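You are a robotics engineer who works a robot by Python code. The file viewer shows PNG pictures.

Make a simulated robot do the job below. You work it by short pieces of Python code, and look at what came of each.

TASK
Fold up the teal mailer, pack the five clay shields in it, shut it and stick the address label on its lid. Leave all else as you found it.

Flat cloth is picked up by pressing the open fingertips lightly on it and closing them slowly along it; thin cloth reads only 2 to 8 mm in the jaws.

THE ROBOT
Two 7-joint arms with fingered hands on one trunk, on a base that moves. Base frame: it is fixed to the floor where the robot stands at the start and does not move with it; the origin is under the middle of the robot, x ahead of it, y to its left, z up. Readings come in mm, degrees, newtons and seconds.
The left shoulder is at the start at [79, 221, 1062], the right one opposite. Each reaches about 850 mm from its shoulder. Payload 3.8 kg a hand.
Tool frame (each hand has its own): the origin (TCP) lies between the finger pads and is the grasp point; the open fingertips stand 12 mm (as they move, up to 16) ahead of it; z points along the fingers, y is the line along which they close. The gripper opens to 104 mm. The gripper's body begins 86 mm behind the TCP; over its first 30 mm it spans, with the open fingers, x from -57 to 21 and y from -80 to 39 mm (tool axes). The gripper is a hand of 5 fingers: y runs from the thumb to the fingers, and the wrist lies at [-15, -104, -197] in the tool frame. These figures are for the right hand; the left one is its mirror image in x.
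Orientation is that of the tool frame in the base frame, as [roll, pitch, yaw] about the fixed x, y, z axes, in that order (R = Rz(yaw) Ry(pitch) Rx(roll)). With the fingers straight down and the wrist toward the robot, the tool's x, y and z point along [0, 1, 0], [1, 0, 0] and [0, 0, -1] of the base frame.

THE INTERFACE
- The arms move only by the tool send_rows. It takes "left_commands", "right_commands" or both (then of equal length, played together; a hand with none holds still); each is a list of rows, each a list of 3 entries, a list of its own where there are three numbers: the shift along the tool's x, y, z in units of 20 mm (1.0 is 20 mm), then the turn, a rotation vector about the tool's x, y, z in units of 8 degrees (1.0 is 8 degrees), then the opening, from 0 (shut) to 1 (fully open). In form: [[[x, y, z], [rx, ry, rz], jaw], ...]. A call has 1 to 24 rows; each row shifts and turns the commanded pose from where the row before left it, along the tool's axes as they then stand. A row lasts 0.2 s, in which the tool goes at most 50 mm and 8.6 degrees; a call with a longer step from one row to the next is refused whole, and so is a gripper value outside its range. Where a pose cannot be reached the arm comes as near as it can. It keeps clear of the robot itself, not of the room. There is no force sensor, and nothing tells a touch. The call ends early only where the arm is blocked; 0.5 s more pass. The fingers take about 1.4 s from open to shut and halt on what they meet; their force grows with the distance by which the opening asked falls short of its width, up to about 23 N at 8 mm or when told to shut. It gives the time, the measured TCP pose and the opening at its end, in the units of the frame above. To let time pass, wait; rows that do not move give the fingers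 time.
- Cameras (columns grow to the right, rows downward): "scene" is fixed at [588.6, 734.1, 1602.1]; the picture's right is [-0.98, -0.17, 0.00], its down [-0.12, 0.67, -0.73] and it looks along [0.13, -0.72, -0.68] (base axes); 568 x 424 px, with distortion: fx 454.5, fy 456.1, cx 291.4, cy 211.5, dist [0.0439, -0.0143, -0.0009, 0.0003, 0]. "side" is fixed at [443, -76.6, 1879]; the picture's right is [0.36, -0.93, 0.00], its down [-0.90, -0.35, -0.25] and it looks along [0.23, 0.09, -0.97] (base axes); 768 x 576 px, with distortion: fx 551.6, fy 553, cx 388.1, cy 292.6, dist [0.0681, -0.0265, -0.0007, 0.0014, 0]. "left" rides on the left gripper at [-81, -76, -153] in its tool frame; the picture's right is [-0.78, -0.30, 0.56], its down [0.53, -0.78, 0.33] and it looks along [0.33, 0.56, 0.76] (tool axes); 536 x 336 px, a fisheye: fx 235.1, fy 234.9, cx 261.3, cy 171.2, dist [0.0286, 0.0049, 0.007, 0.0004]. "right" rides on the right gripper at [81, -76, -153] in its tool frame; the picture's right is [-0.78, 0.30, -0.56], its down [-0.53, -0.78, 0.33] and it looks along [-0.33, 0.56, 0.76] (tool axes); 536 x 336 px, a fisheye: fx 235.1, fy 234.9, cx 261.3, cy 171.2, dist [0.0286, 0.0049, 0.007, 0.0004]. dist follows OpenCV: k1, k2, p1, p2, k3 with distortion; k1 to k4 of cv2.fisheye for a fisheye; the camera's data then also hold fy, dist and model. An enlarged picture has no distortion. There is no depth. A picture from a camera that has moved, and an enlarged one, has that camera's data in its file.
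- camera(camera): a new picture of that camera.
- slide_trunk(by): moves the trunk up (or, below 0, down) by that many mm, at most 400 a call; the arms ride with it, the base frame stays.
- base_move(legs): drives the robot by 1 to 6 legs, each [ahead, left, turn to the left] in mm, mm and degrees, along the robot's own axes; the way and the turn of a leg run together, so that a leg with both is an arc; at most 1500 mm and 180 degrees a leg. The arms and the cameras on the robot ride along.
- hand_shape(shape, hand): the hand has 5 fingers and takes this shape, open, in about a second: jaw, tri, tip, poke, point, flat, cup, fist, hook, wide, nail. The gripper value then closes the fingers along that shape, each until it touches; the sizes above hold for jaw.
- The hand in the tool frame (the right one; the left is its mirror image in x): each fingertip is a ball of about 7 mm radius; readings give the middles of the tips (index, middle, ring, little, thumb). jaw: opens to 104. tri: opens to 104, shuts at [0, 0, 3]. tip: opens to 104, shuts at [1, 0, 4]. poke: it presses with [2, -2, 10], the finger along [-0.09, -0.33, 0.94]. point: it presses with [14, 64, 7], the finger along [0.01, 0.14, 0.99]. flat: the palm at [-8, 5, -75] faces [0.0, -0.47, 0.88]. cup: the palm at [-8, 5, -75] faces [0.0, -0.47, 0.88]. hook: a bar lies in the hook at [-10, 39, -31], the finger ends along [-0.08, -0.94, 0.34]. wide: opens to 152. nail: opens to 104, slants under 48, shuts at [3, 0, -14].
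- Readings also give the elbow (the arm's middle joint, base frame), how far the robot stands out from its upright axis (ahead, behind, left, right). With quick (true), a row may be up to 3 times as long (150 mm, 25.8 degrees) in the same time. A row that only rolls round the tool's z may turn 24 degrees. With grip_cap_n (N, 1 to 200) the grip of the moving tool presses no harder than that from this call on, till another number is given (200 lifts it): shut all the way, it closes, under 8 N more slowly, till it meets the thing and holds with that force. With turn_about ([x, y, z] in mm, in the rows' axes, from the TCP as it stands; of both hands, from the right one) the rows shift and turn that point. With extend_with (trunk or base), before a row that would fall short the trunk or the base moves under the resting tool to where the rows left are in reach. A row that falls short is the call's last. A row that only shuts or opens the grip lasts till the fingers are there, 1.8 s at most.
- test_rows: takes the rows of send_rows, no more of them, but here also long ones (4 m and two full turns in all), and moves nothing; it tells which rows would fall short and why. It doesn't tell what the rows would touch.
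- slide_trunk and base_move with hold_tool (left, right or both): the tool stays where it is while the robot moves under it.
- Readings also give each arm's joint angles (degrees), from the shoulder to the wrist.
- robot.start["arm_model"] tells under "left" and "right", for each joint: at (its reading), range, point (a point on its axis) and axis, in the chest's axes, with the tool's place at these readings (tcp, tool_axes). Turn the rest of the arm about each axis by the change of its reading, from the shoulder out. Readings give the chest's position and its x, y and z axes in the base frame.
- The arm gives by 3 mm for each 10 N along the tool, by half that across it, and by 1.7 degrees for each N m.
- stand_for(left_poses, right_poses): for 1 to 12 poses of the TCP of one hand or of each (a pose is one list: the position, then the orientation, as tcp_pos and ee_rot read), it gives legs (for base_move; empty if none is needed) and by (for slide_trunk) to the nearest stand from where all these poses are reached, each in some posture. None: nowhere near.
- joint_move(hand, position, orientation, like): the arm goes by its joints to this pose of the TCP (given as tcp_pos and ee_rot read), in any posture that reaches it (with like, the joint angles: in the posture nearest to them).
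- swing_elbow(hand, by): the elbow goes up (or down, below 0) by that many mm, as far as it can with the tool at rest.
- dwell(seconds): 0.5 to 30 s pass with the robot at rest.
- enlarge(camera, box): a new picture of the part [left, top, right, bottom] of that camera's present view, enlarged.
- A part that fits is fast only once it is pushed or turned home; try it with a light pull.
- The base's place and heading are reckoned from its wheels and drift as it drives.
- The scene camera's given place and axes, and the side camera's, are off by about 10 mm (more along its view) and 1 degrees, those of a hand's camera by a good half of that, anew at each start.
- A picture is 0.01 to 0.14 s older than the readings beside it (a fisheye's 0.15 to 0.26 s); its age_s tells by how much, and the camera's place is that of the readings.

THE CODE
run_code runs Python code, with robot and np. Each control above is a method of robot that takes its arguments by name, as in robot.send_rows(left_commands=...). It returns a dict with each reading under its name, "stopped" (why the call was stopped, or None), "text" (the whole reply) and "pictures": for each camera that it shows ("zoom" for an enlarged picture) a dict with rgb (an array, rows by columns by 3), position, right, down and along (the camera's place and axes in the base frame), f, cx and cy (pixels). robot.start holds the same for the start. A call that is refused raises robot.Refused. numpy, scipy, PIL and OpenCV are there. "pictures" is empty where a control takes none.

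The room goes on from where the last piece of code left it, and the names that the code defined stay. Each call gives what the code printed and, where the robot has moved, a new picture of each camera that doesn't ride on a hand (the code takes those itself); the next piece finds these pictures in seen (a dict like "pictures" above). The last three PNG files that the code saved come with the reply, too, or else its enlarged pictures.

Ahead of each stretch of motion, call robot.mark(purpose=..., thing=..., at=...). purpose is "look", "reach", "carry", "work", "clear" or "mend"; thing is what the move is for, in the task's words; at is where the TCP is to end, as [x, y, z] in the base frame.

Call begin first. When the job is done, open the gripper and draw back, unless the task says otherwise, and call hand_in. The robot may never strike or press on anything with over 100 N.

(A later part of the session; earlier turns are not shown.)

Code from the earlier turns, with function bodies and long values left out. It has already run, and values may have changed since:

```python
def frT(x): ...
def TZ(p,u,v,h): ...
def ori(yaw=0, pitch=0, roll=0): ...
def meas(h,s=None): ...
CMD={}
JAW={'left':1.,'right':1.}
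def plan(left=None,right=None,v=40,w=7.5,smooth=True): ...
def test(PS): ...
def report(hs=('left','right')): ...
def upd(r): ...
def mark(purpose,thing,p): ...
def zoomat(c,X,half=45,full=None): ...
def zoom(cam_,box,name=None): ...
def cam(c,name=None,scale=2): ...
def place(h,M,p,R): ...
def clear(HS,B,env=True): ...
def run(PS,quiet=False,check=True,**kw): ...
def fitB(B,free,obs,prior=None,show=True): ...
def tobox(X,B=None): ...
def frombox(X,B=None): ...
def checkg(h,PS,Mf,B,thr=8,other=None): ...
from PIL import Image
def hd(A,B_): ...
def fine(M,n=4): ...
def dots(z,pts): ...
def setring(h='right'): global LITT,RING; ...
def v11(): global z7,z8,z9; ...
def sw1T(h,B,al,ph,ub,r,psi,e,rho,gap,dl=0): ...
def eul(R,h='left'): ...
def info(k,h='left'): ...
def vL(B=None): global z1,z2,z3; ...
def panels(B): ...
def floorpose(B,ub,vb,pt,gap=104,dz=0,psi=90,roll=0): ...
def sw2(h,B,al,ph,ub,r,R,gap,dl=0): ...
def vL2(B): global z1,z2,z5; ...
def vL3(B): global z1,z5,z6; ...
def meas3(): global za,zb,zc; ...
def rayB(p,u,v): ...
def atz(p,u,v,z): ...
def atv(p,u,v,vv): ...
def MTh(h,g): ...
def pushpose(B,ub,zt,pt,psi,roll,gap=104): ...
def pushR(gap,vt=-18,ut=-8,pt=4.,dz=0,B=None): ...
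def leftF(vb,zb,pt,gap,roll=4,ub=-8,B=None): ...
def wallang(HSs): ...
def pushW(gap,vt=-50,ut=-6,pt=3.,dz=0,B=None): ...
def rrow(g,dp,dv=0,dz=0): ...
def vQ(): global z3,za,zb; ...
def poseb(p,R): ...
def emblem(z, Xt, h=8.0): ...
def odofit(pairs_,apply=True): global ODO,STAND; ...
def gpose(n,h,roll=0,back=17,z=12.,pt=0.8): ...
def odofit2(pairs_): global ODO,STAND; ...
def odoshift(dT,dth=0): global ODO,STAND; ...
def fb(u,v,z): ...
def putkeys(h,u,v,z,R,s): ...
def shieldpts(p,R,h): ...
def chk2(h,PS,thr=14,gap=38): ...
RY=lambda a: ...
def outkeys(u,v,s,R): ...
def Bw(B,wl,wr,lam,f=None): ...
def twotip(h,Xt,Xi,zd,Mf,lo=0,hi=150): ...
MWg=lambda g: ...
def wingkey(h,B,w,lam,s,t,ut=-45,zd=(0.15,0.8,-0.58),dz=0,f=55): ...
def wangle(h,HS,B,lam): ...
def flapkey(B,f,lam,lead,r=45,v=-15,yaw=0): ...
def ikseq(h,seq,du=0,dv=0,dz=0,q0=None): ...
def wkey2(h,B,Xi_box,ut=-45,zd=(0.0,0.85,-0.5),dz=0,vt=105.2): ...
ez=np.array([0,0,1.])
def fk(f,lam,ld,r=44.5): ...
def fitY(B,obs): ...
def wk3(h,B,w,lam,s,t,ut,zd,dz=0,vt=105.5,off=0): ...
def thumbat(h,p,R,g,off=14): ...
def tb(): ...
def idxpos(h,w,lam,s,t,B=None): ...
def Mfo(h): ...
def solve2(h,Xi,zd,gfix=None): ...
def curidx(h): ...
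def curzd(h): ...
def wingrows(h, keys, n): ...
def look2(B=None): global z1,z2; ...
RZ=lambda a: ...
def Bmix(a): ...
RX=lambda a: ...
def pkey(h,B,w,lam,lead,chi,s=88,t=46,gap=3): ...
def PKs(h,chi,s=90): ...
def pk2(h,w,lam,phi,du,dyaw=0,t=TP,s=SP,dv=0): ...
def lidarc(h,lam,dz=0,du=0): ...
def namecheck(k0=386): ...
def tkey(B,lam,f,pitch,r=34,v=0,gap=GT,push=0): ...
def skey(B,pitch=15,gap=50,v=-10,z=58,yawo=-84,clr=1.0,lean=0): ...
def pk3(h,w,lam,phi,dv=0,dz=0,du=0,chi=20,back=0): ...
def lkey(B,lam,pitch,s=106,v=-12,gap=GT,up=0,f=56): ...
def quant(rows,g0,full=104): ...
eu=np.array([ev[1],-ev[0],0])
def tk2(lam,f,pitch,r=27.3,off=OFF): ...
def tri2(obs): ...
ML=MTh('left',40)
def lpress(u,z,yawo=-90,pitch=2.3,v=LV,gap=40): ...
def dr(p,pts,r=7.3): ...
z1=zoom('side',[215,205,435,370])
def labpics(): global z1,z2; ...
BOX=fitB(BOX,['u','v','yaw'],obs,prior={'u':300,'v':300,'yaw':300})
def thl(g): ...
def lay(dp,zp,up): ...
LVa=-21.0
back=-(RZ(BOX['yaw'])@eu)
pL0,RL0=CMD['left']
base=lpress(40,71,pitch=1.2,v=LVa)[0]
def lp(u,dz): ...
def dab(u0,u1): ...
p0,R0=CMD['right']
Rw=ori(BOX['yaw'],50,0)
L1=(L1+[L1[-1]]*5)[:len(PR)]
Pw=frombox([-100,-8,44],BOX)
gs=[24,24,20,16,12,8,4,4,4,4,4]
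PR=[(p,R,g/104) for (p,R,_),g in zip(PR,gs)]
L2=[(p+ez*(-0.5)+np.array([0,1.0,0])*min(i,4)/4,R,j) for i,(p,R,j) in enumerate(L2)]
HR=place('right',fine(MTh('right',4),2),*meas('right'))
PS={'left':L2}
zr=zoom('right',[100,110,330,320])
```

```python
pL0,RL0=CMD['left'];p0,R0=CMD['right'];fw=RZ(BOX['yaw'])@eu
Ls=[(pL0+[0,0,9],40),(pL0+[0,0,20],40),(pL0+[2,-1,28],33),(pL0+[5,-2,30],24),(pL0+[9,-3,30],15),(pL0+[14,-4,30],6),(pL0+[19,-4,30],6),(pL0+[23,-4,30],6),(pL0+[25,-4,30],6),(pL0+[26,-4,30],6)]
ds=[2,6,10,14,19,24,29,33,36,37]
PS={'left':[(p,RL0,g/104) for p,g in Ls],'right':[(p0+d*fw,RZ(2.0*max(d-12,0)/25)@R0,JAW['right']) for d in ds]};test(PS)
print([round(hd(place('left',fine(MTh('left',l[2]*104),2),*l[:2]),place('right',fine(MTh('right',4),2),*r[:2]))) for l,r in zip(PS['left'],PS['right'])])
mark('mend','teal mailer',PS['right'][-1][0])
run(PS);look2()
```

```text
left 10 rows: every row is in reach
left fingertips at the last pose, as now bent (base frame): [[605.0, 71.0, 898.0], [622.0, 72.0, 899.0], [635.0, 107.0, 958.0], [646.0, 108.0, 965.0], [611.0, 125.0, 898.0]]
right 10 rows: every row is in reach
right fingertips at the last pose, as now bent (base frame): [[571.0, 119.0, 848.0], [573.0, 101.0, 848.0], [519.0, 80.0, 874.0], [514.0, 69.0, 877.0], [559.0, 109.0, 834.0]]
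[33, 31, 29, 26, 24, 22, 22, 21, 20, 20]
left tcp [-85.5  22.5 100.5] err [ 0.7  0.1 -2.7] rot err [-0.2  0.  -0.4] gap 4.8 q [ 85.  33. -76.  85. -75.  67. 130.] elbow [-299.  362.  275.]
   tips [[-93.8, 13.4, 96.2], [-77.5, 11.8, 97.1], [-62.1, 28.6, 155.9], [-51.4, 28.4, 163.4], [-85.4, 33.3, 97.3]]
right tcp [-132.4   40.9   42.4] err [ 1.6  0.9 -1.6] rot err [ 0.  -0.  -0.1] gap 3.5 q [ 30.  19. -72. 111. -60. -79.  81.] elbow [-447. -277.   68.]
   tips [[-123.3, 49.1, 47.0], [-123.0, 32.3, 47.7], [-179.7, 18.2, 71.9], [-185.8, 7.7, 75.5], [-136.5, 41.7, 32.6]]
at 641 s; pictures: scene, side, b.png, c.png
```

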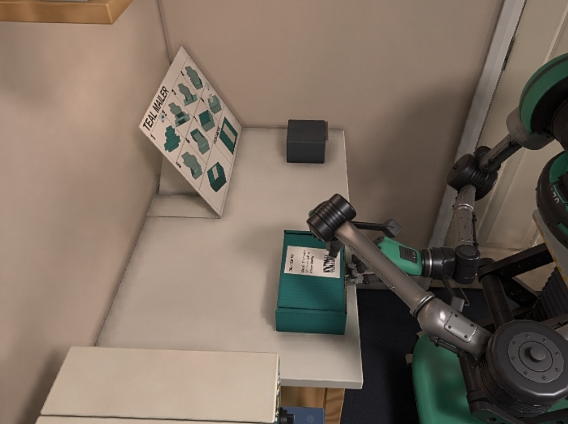

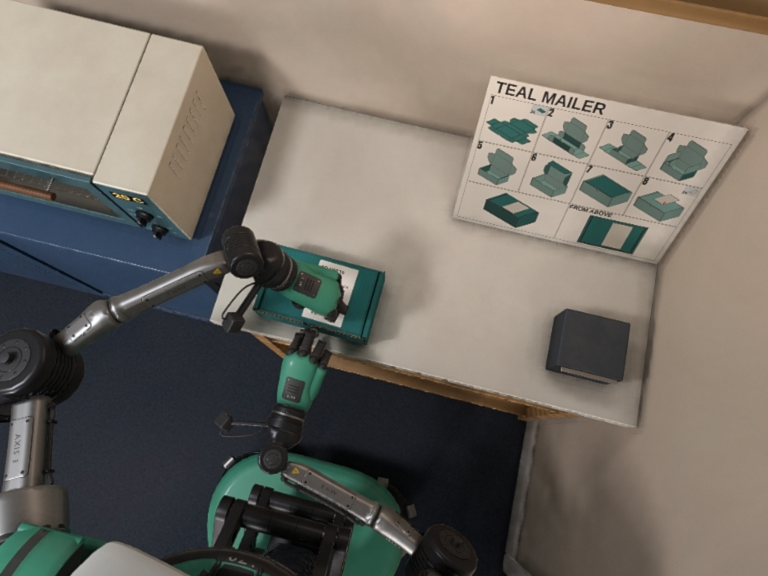

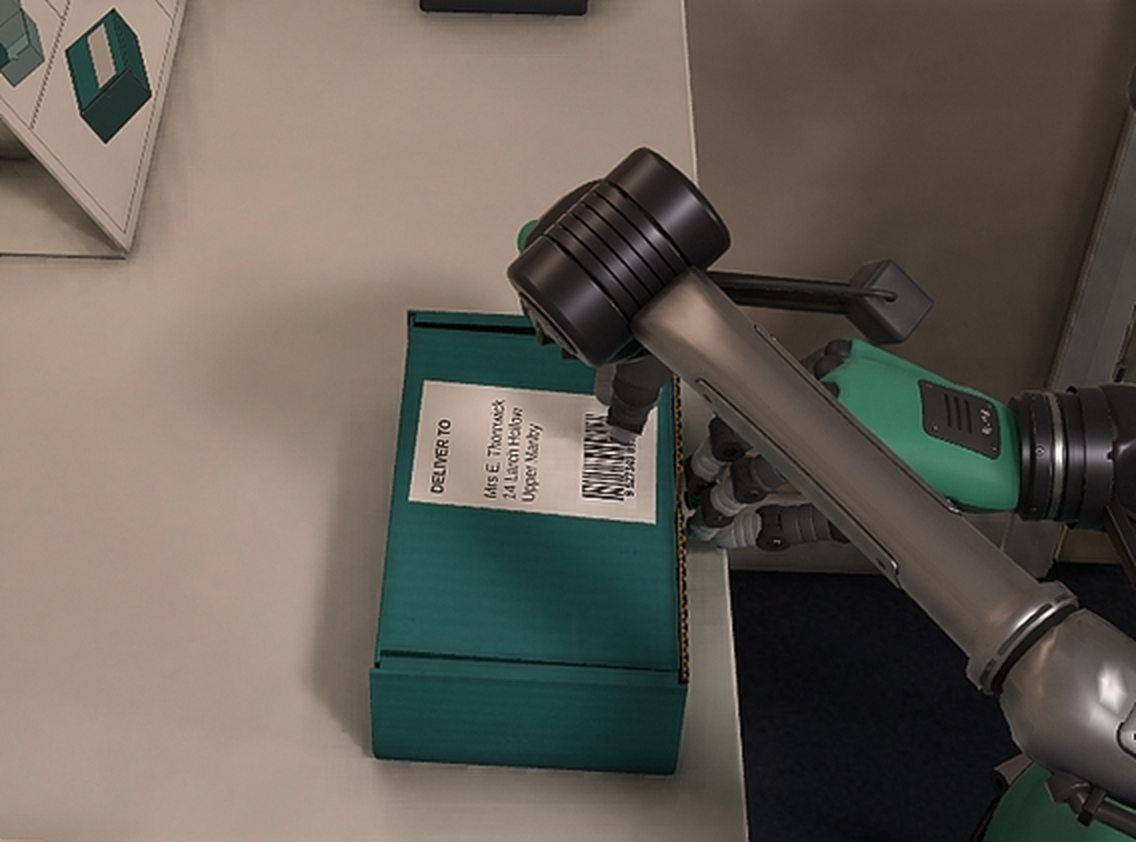

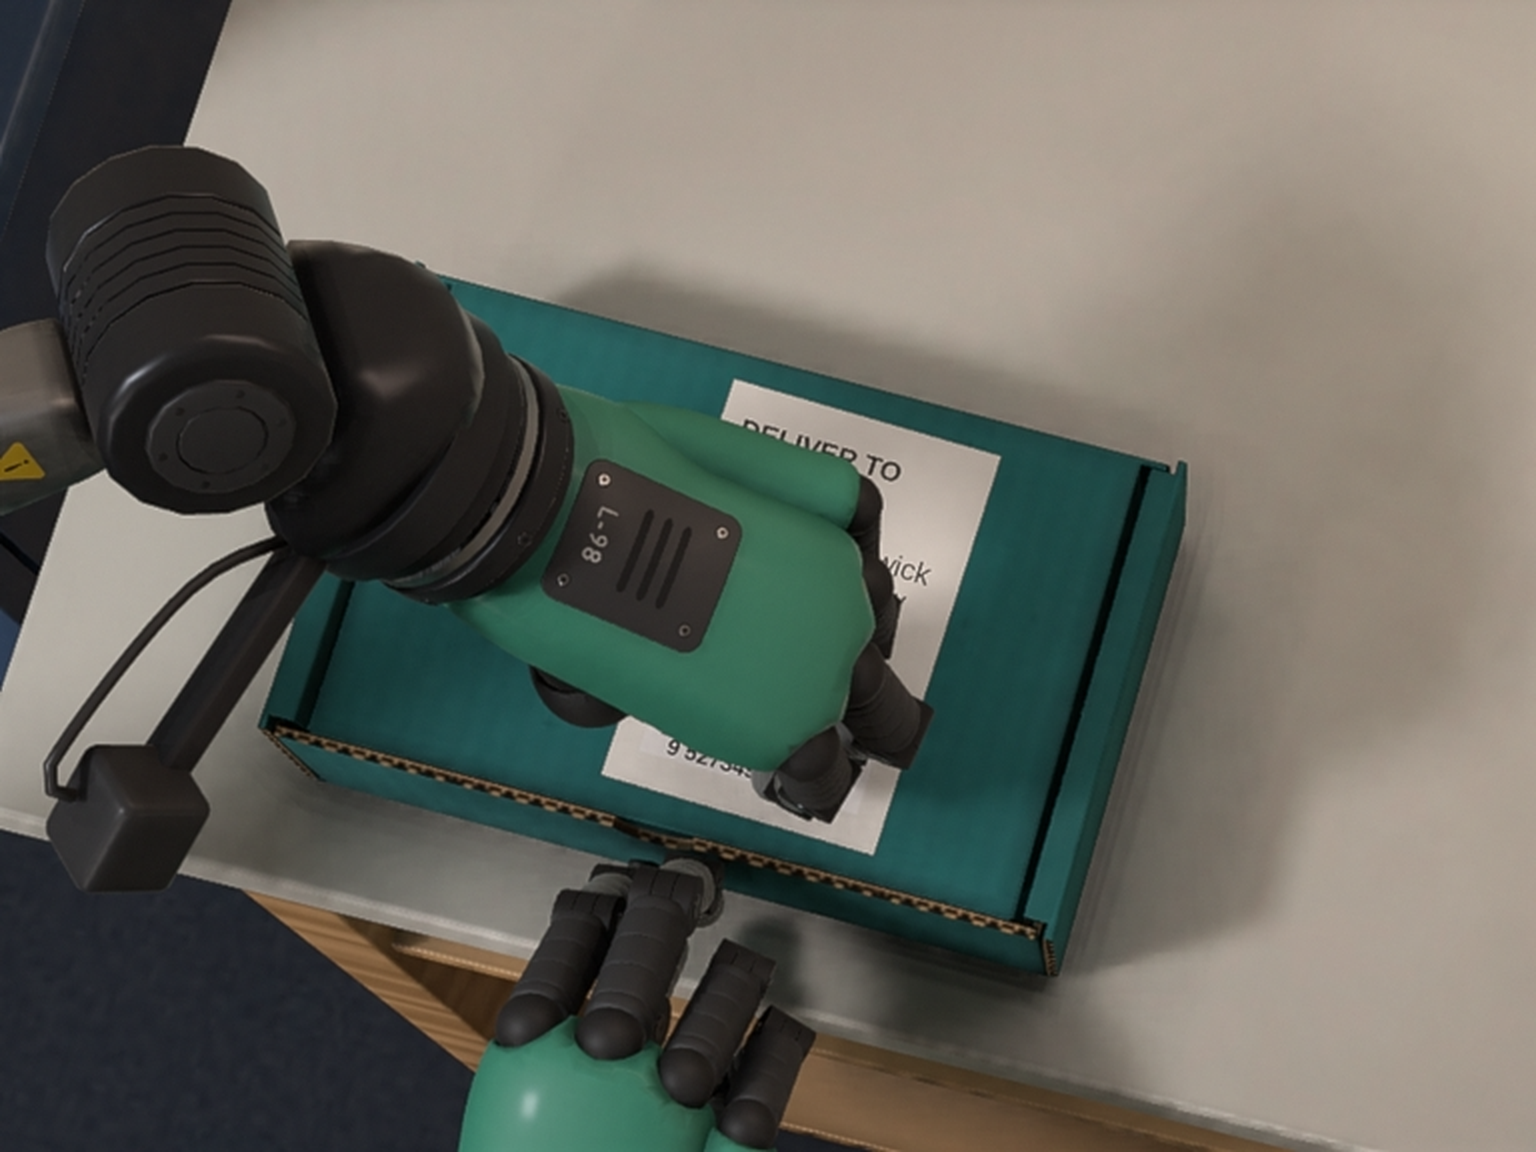

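```python
obs=[(z1,'outR',68,-176.5,1185/2,462/2,-1.2),(z1,'outL',-68,176.5,258/2,727/2,-1.2),(z1,'outR',-68,-108,1056/2,975/2,-1.2)]
BOX=fitB(BOX,['u','v','yaw'],obs,prior={'u':300,'v':300,'yaw':300})
for k,a_,h_ in [('FL',(734,379),69),('FR',(1001,457),69),('NL',(601,775),66),('NR',(873,854),66)]: print(k,tobox(TZ(z1,a_[0]/2-.25,a_[1]/2-.25,h_),BOX).round(1))
pL0,RL0=CMD['left'];jL=JAW['left']
def lc_(u,dz): return frombox([u,-22,81.4+(u-40)*0.035+dz],BOX),RL0,jL
def press_(u): return [lc_(u,4),lc_(u,-1),lc_(u,-4),lc_(u,-5.5),lc_(u,-5.5),lc_(u,-5.5)]
def hop(u0,u1): return [lc_(u0,2),lc_(u0+(u1-u0)*.15,10),lc_(u0+(u1-u0)*.55,13),lc_(u0+(u1-u0)*.92,10)]
LL=[lc_(-40,17),lc_(-40,10)]+press_(-40)+hop(-40,0)+press_(0)+hop(0,40)+press_(40)
p0,R0=CMD['right'];Pend=np.array([-105,-235,135.])
PR=plan(right=[(p0+[-28,-3,4],R0,JAW['right'],14),(np.array([-158,-70,75.]),ori(-4,54,0),0.3,28),(Pend,ori(-6,60,0),1.0,30)])['right'];PR=quant(PR,JAW['right']);print(len(LL),len(PR))
PR=(PR+[(PR[-1][0],PR[-1][1],1.0)]*30)[:len(LL)]
PS={'left':LL,'right':PR};test(PS)
checkg('right',PS,lambda j:fine(MTh('right',j*104),2),BOX,thr=20)
print([round(hd(place('left',fine(MTh('left',6),2),*l[:2]),place('right',fine(MTh('right',r[2]*104),2),*r[:2]))) for l,r in zip(LL[:10],PR[:10])])
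print(pL0,LL[0][0],LL[5][0],LL[15][0],LL[-1][0])
```

```text
{'u': -44.0, 'v': 43.2, 'yaw': -1.2} res [-0.4 -0.6  0.4 -0.2  0.   1. ]
FL [[58.3 15.6 69. ]]
FR [[ 56.  -60.9  69. ]]
NL [[-56.3  18.4  66. ]]
NR [[-58.  -57.6  66. ]]
28 13
left 28 rows: every row is in reach
left fingertips at the last pose, as now bent (base frame): [[686.0, 95.0, 870.0], [703.0, 96.0, 871.0], [717.0, 114.0, 930.0], [727.0, 116.0, 937.0], [693.0, 116.0, 871.0]]
right 28 rows: every row is in reach
right fingertips at the last pose, as now bent (base frame): [[634.0, -151.0, 940.0], [635.0, -168.0, 941.0], [575.0, -186.0, 956.0], [570.0, -198.0, 958.0], [624.0, -160.0, 924.0]]
right 28 rows {'middle/front': (13.6, 0), 'middle/tuck': (16.2, 0), 'middle/lid': (16.2, 0), 'index/front': (16.5, 0), 'index/tuck': (19.0, 0), 'index/lid': (19.0, 0)}
[31, 43, 41, 35, 33, 43, 62, 83, 104, 130]
[-86.2  22.3 103.2] [-84.4  22.   95.6] [-84.4  22.   73.1] [-44.4  21.2  74.5] [-4.4 20.4 75.9]
at 641 s; pictures: scene, side
```

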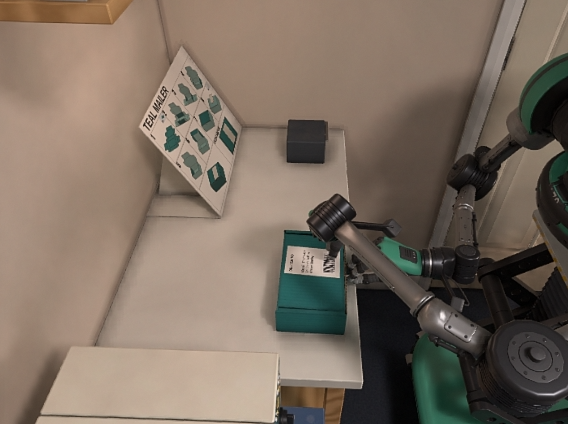

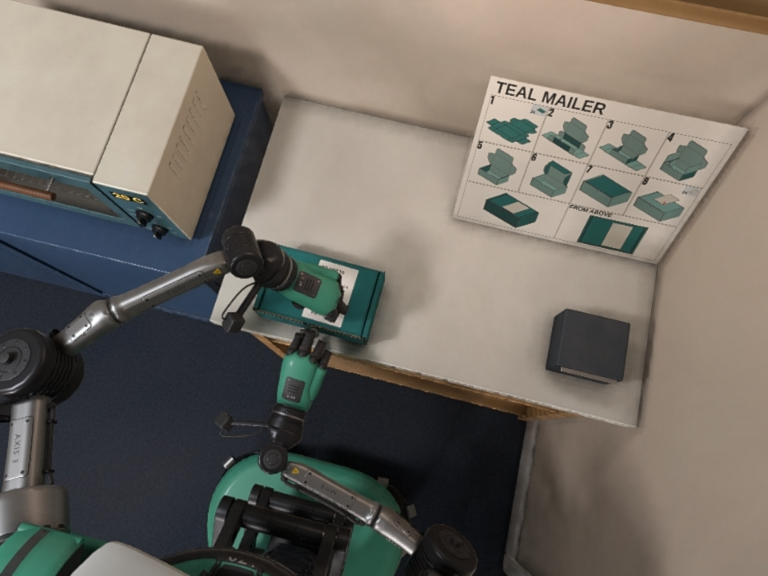

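```python
mark('work','address label',LL[-1][0])
run({'left':LL[:18],'right':PR[:18]})
run({'left':LL[18:]})
pL0,RL0=CMD['left'];PLend=np.array([-110,195,200.])
kl=[(pL0+[0,0,24],RL0,jL,14),(np.array([-30,70,150.]),ori(-88,3,0),0.45,26),(PLend,ori(-78,5,0),1.0,30)]
PS=plan(left=kl);PS['left']=quant(PS['left'],jL);PS['left'][-1]=(*PS['left'][-1][:2],1.0);test(PS)
checkg('left',PS,lambda j:fine(MTh('left',j*104),2),BOX,thr=40)
labpics()
```

```text
left tcp [-44.6  20.9  80.8] err [-0.2 -0.3  6.3] rot err [-0.  -0.3 -0.4] gap 6.2 q [ 84.  26. -76.  70. -75.  68. 122.] elbow [-283.  334.  269.]
   tips [[-52.9, 11.8, 76.4], [-36.6, 10.2, 77.5], [-21.5, 26.8, 136.4], [-10.8, 26.6, 143.9], [-44.4, 31.7, 77.6]]
right tcp [-105.7 -234.7  136.3] err [-0.7  0.3  1.3] rot err [ 0.3 -0.1 -0.2] gap 98.4 q [ 26.  73. -54. 134. -52. -68. 108.] elbow [-509. -483.  231.]
   tips [[-73.2, -229.2, 185.6], [-74.1, -247.7, 185.8], [-158.7, -254.2, 157.1], [-166.0, -264.3, 159.6], [-133.3, -231.7, 83.5]]
left tcp [-5.5 19.6 81.2] err [-1.  -0.8  5.3] rot err [-0.  -0.2 -0.5] gap 7.7 q [ 86.  18. -75.  54. -73.  72. 114.] elbow [-274.  290.  275.]
   tips [[-14.3, 10.9, 77.0], [2.5, 9.0, 77.8], [17.8, 25.5, 136.8], [28.5, 25.2, 144.3], [-4.6, 31.3, 77.9]]
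left 11 rows: every row is in reach
left fingertips at the last pose, as now bent (base frame): [[564.0, 254.0, 995.0], [580.0, 259.0, 996.0], [588.0, 285.0, 1053.0], [598.0, 290.0, 1060.0], [565.0, 276.0, 996.0]]
left 11 rows {'index/lid': (4.2, 0), 'middle/lid': (4.4, 0), 'thumb/lid': (4.7, 0), 'middle/back': (12.9, 0), 'thumb/back': (19.5, 0), 'index/back': (28.5, 0)}
at 648 s; pictures: scene, side, c.png, b.png, a.png
```

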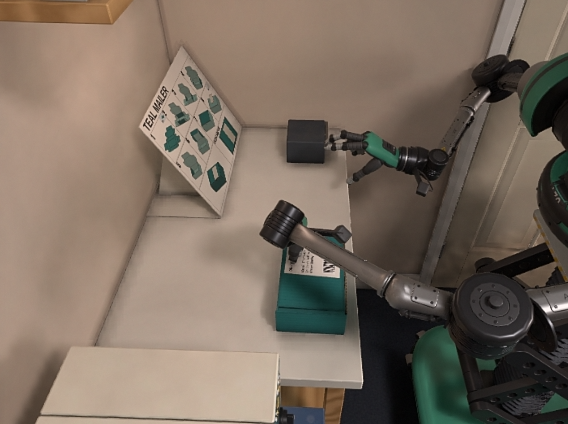

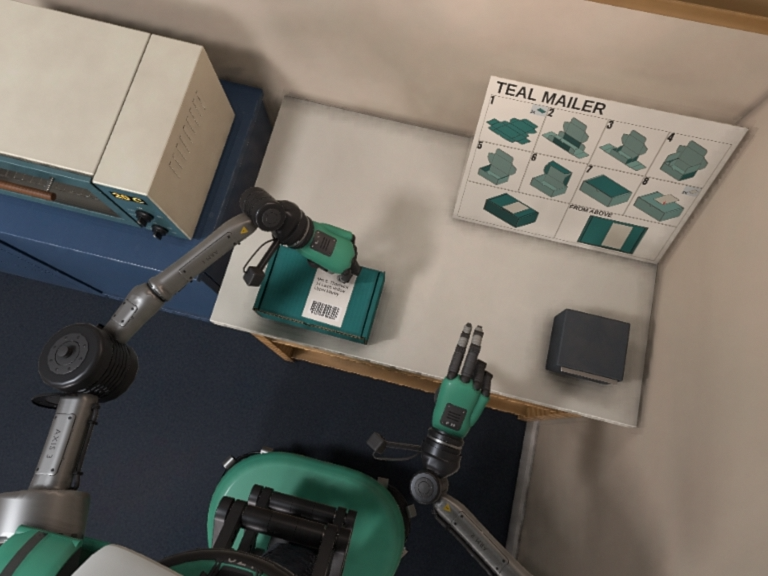

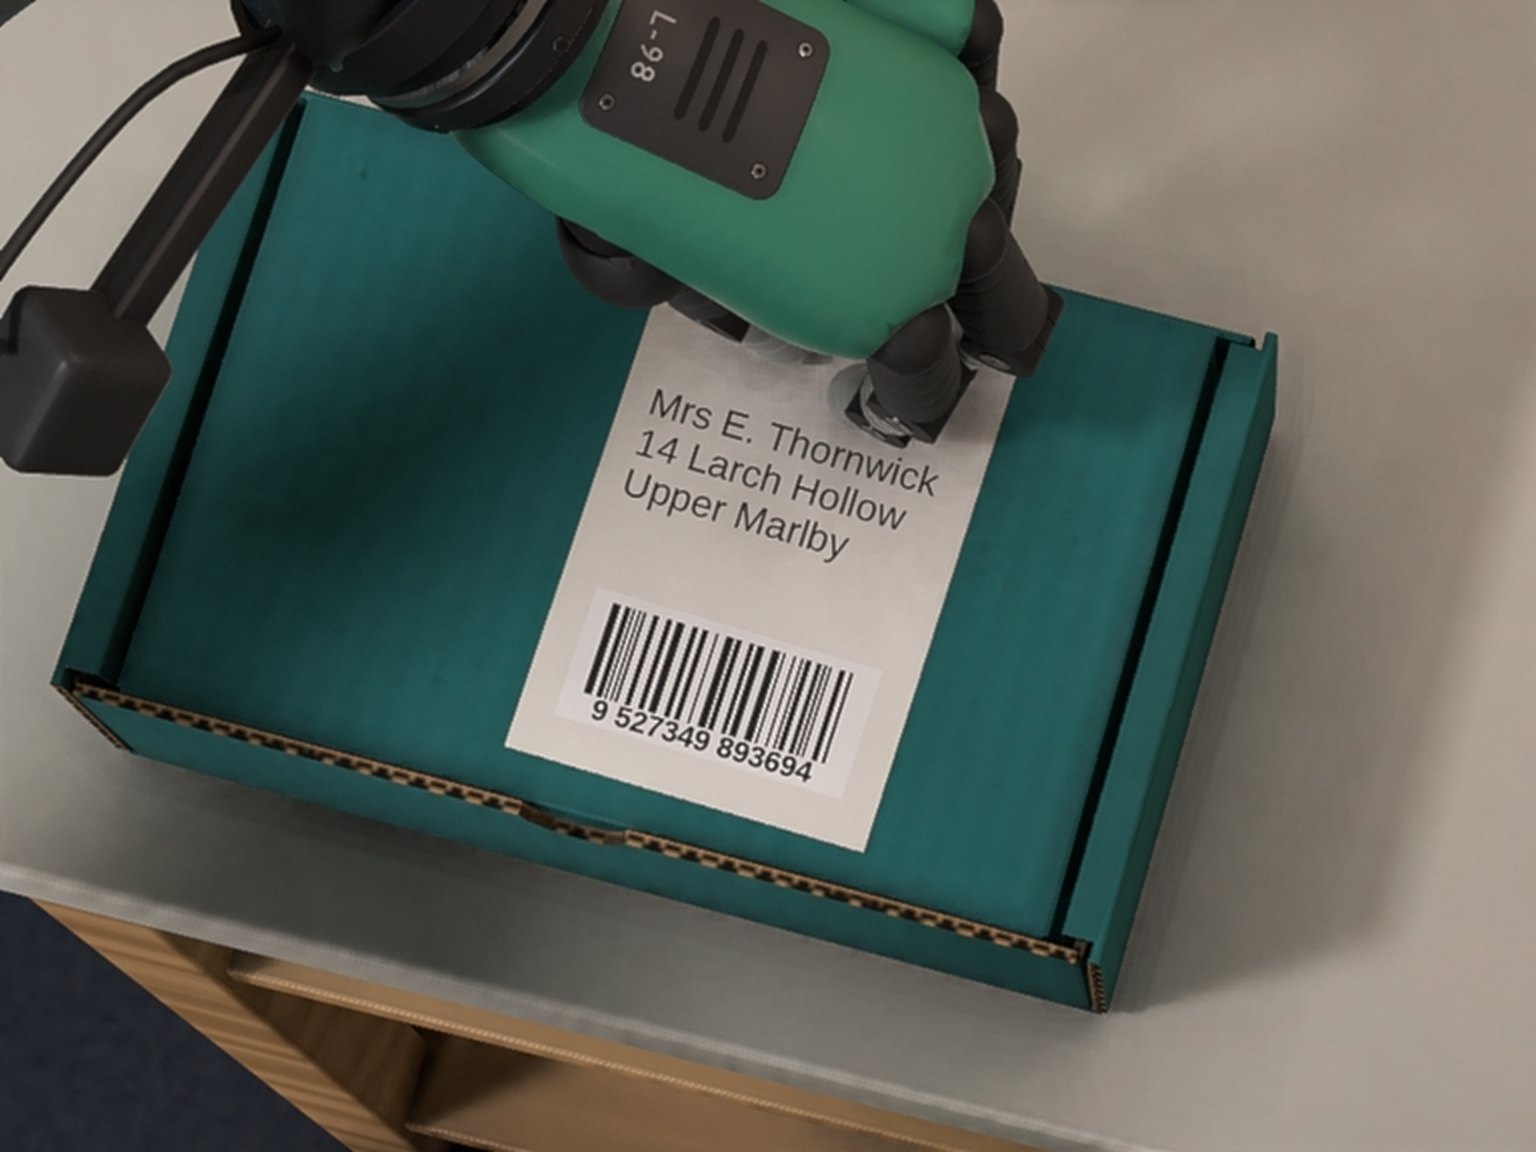

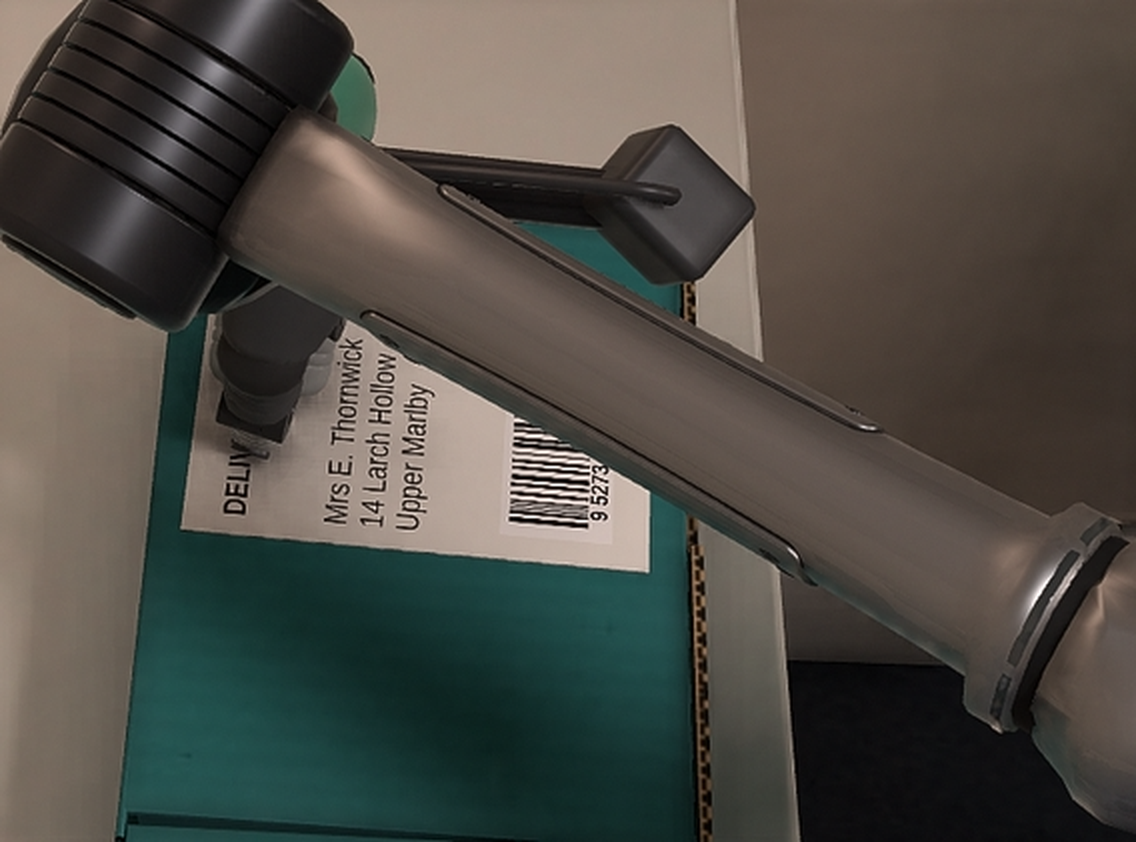

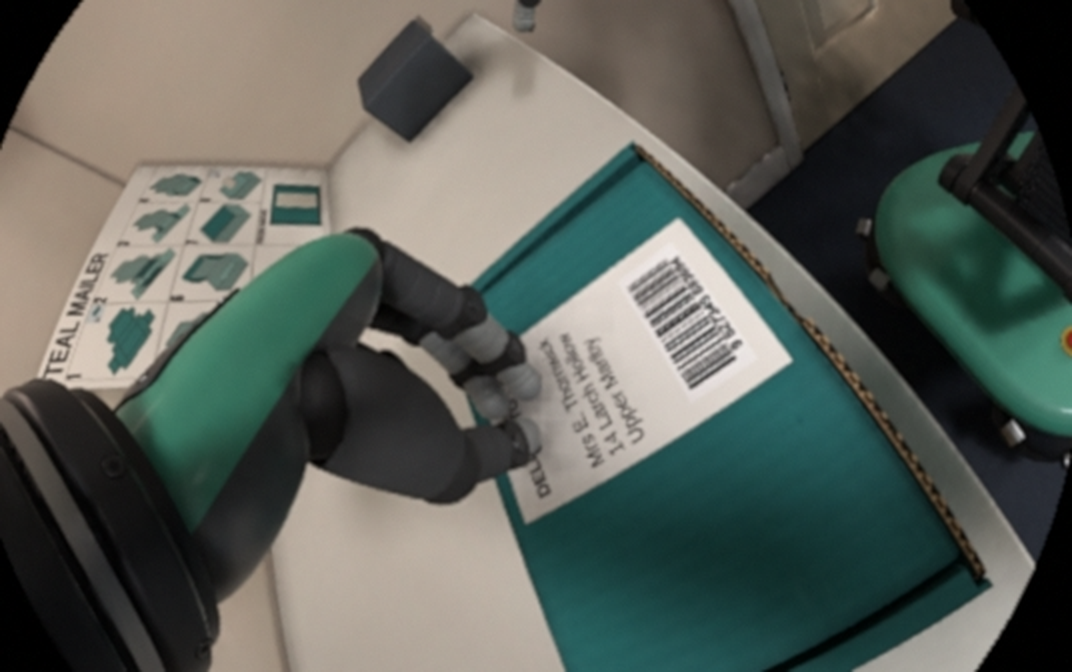

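```python
mark('clear','teal mailer',PLend)
run(PS)
upd(robot.dwell(seconds=2.0));report()
z1=zoom('side',[240,225,400,360]);Image.fromarray(z1['rgb']).resize((z1['rgb'].shape[1]*2,z1['rgb'].shape[0]*2),Image.LANCZOS).save('c.png')
z2=zoom('scene',[260,215,380,345]);Image.fromarray(z2['rgb']).resize((z2['rgb'].shape[1]*2,z2['rgb'].shape[0]*2),Image.LANCZOS).save('b.png')
zr=zoomat('right',frT(frombox([0,0,45],BOX)),half=75);Image.fromarray(zr['rgb']).resize((zr['rgb'].shape[1]*2,zr['rgb'].shape[0]*2),Image.LANCZOS).save('a.png')
```

```text
left tcp [-109.6  192.3  197.7] err [ 0.4 -2.7 -2.3] rot err [-0.   0.1 -0.3] gap 88.9 q [ 86.  62. -66. 100. -65.  72. 136.] elbow [-394.  476.  309.]
   tips [[-108.1, 140.7, 198.3], [-91.8, 145.7, 197.2], [-87.7, 208.6, 251.7], [-77.1, 212.1, 258.7], [-119.5, 240.9, 189.8]]
left tcp [-109.7  192.4  197.5] err [ 0.3 -2.6 -2.5] rot err [-0.   0.2 -0.3] gap 102.8 q [ 86.  62. -66. 100. -65.  72. 136.] elbow [-395.  479.  310.]
   tips [[-106.7, 137.5, 198.2], [-89.1, 136.0, 198.9], [-87.7, 208.8, 251.4], [-77.1, 212.2, 258.4], [-121.6, 251.2, 190.6]]
right tcp [-103.  -236.   134.1] err [ 2.  -1.  -0.9] rot err [ 0.3 -0.  -0.2] gap 98.4 q [ 26.  73. -54. 134. -52. -67. 107.] elbow [-509. -483.  231.]
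   tips [[-70.5, -230.4, 183.4], [-71.4, -248.9, 183.6], [-156.0, -255.4, 155.0], [-163.3, -265.5, 157.5], [-130.8, -232.9, 81.4]]
at 652 s; pictures: scene, side, c.png, b.png, a.png
```

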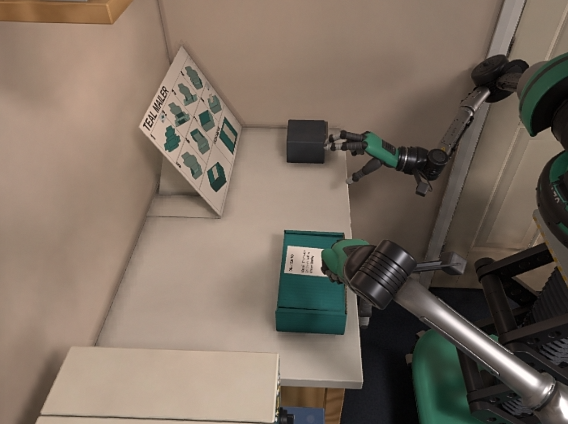

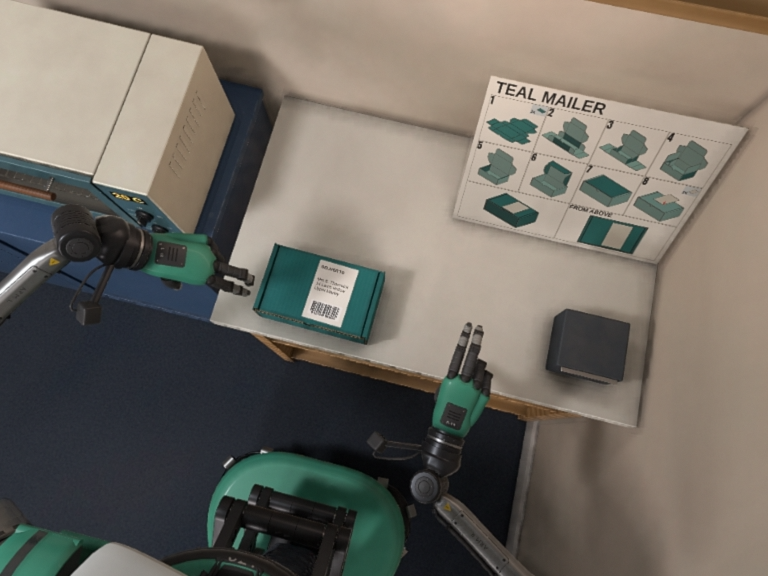

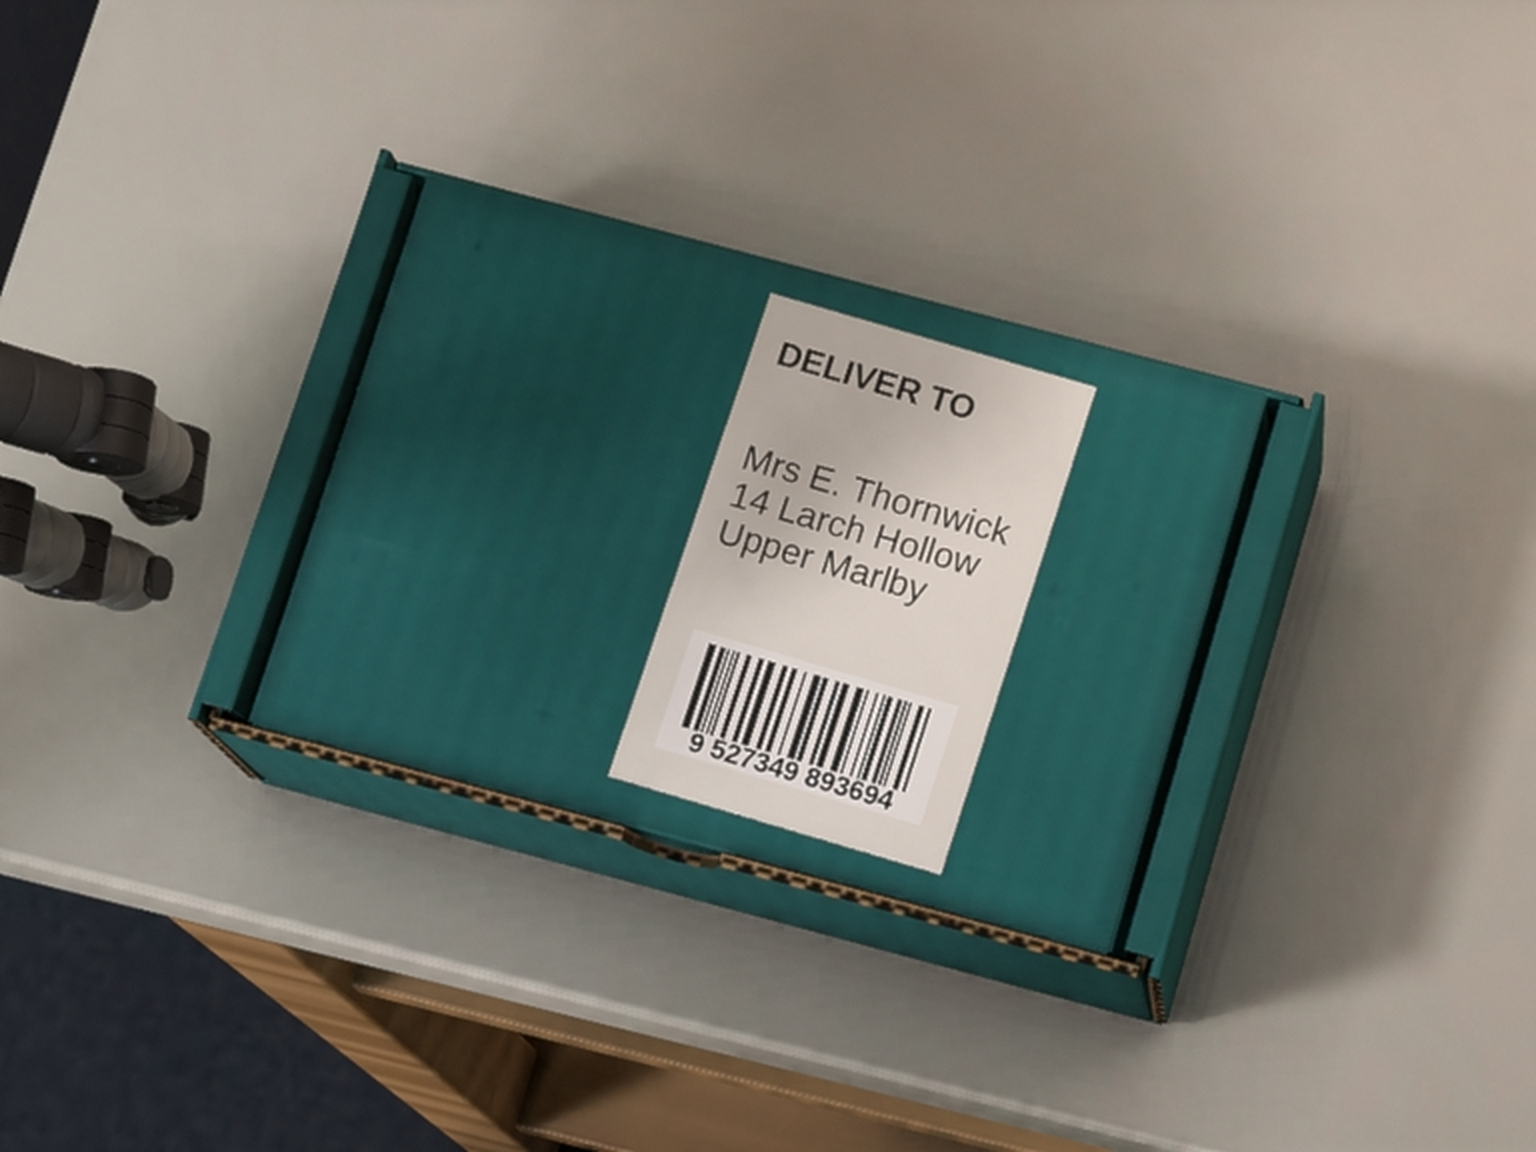

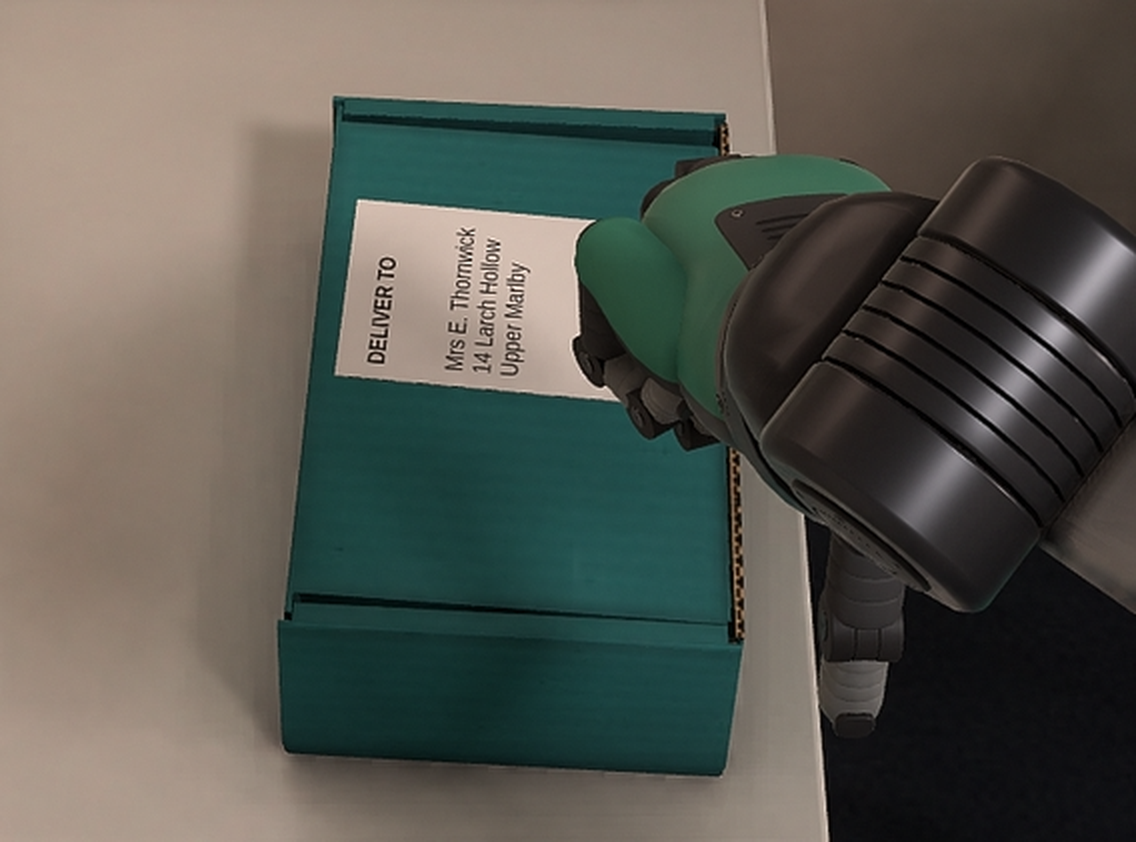

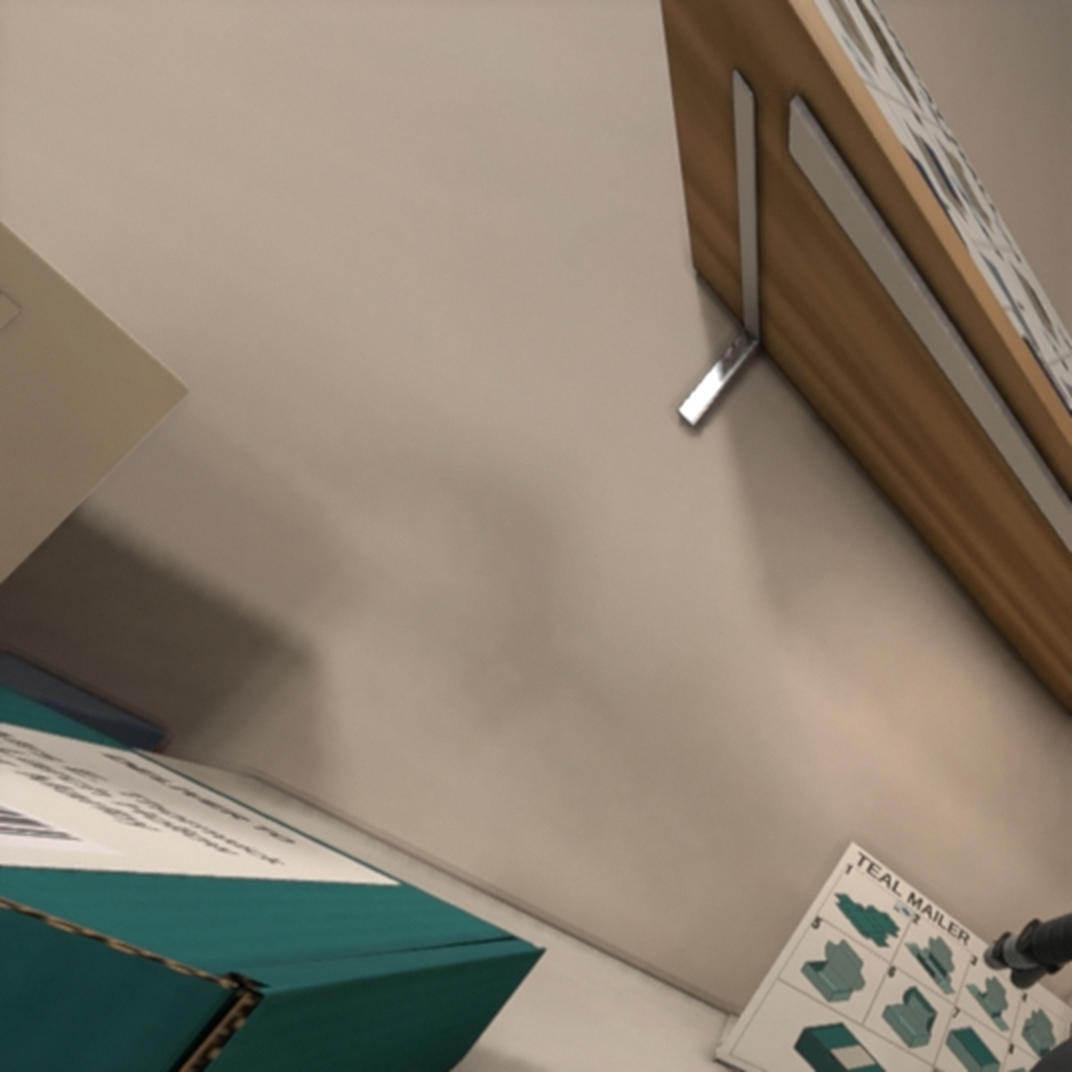

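```python
s0=robot.start['pictures']['side']['rgb'].astype(int);s1=cam('side')['rgb'].astype(int)
c0=robot.start['pictures']['scene']['rgb'].astype(int);c1=cam('scene')['rgb'].astype(int)
d=np.clip(np.abs(s0-s1)*3,0,255).astype(np.uint8);dc=np.clip(np.abs(c0-c1)*3,0,255).astype(np.uint8)
Image.fromarray(np.hstack([d,np.array(Image.fromarray(dc).resize((772,576)))])).save('a.png')
zo=zoom('side',[90,170,190,250]);Image.fromarray(zo['rgb']).save('b.png')
zl=zoomat('left',frT(frombox([0,0,45],BOX)),half=90);Image.fromarray(zl['rgb']).resize((zl['rgb'].shape[1]*2,zl['rgb'].shape[0]*2),Image.LANCZOS).save('c.png')
HLf=place('left',fine(MTh('left',103),2),*meas('left'));HRf=place('right',fine(MTh('right',98),2),*meas('right'))
print(min(clear(HLf,BOX).items(),key=lambda x:x[1]),min(clear(HRf,BOX).items(),key=lambda x:x[1]))
```

```text
(('middle', 'spL'), np.float64(121.1146384801584)) (('thumb', 'table'), np.float64(76.20839659554082))
at 652 s; pictures: a.png, b.png, c.png
```

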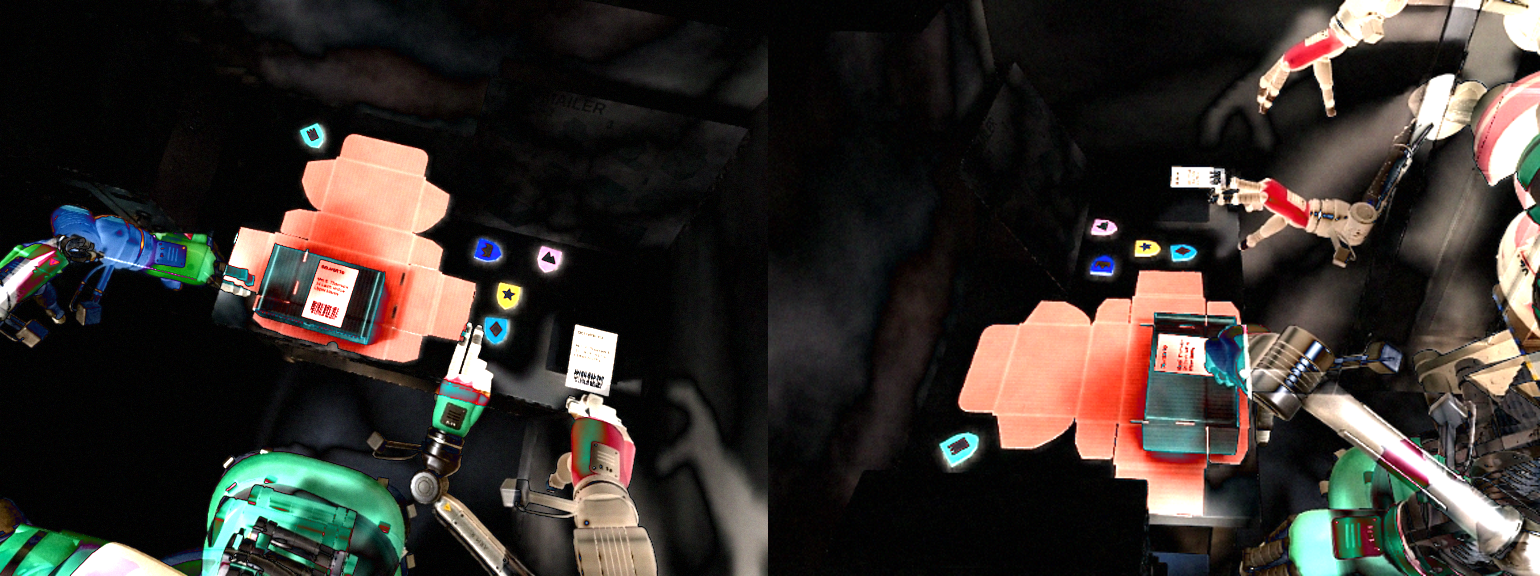

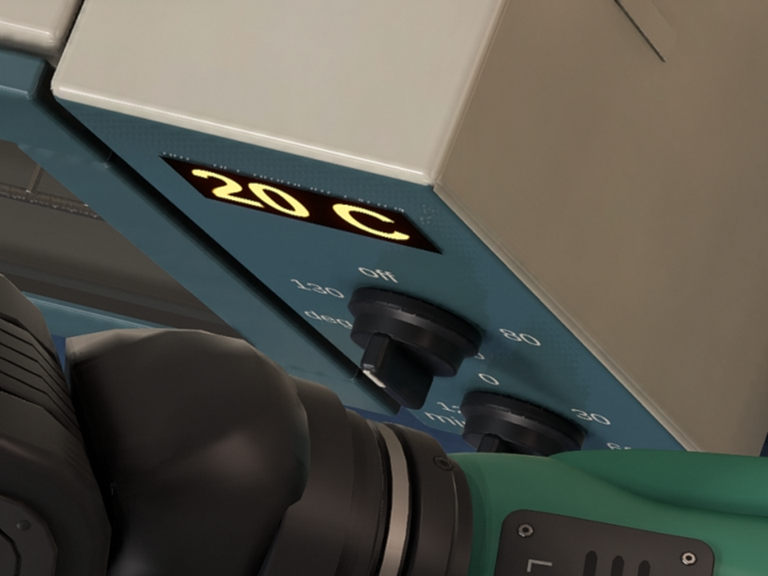

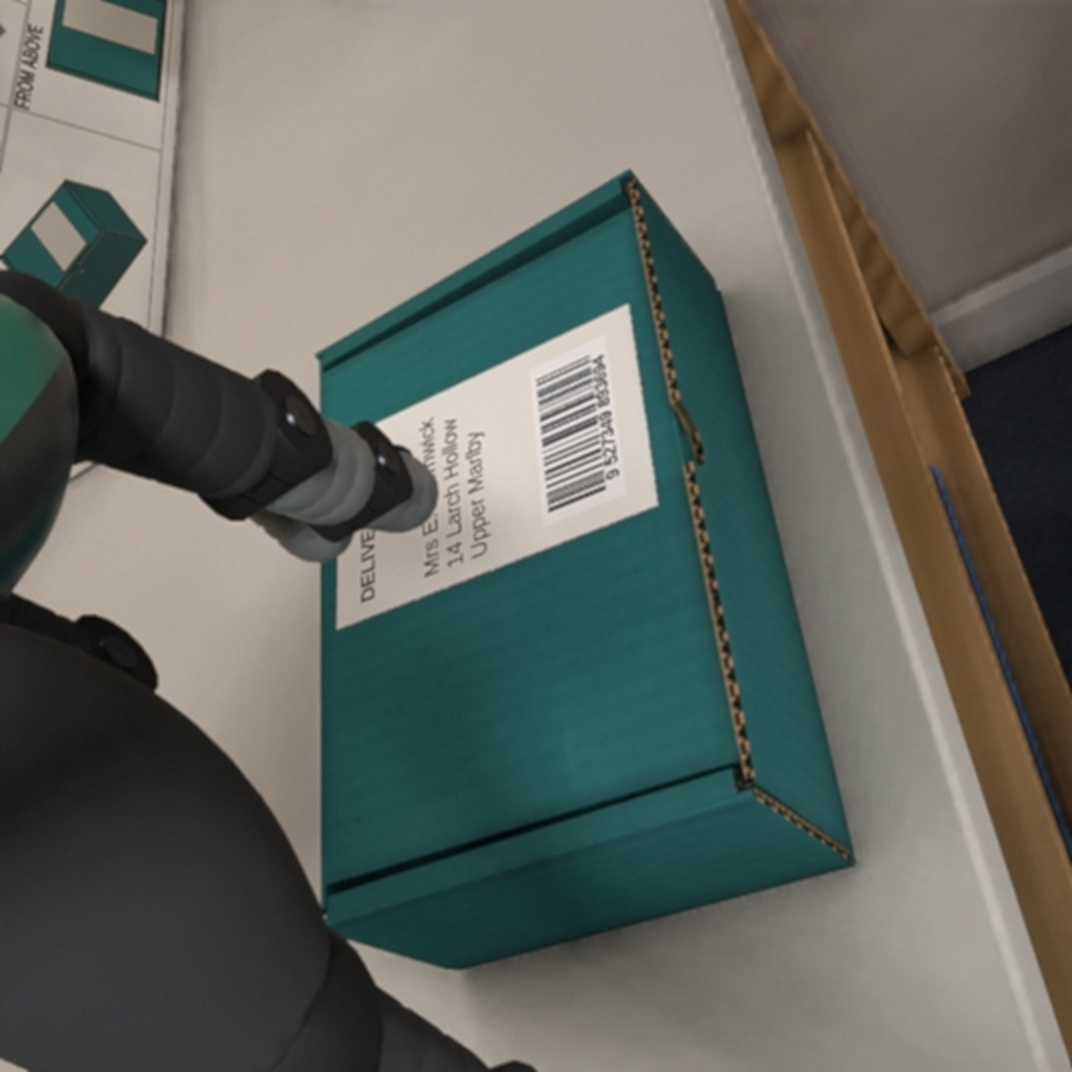

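Request:
hand_in()

```text
Handed in.
```

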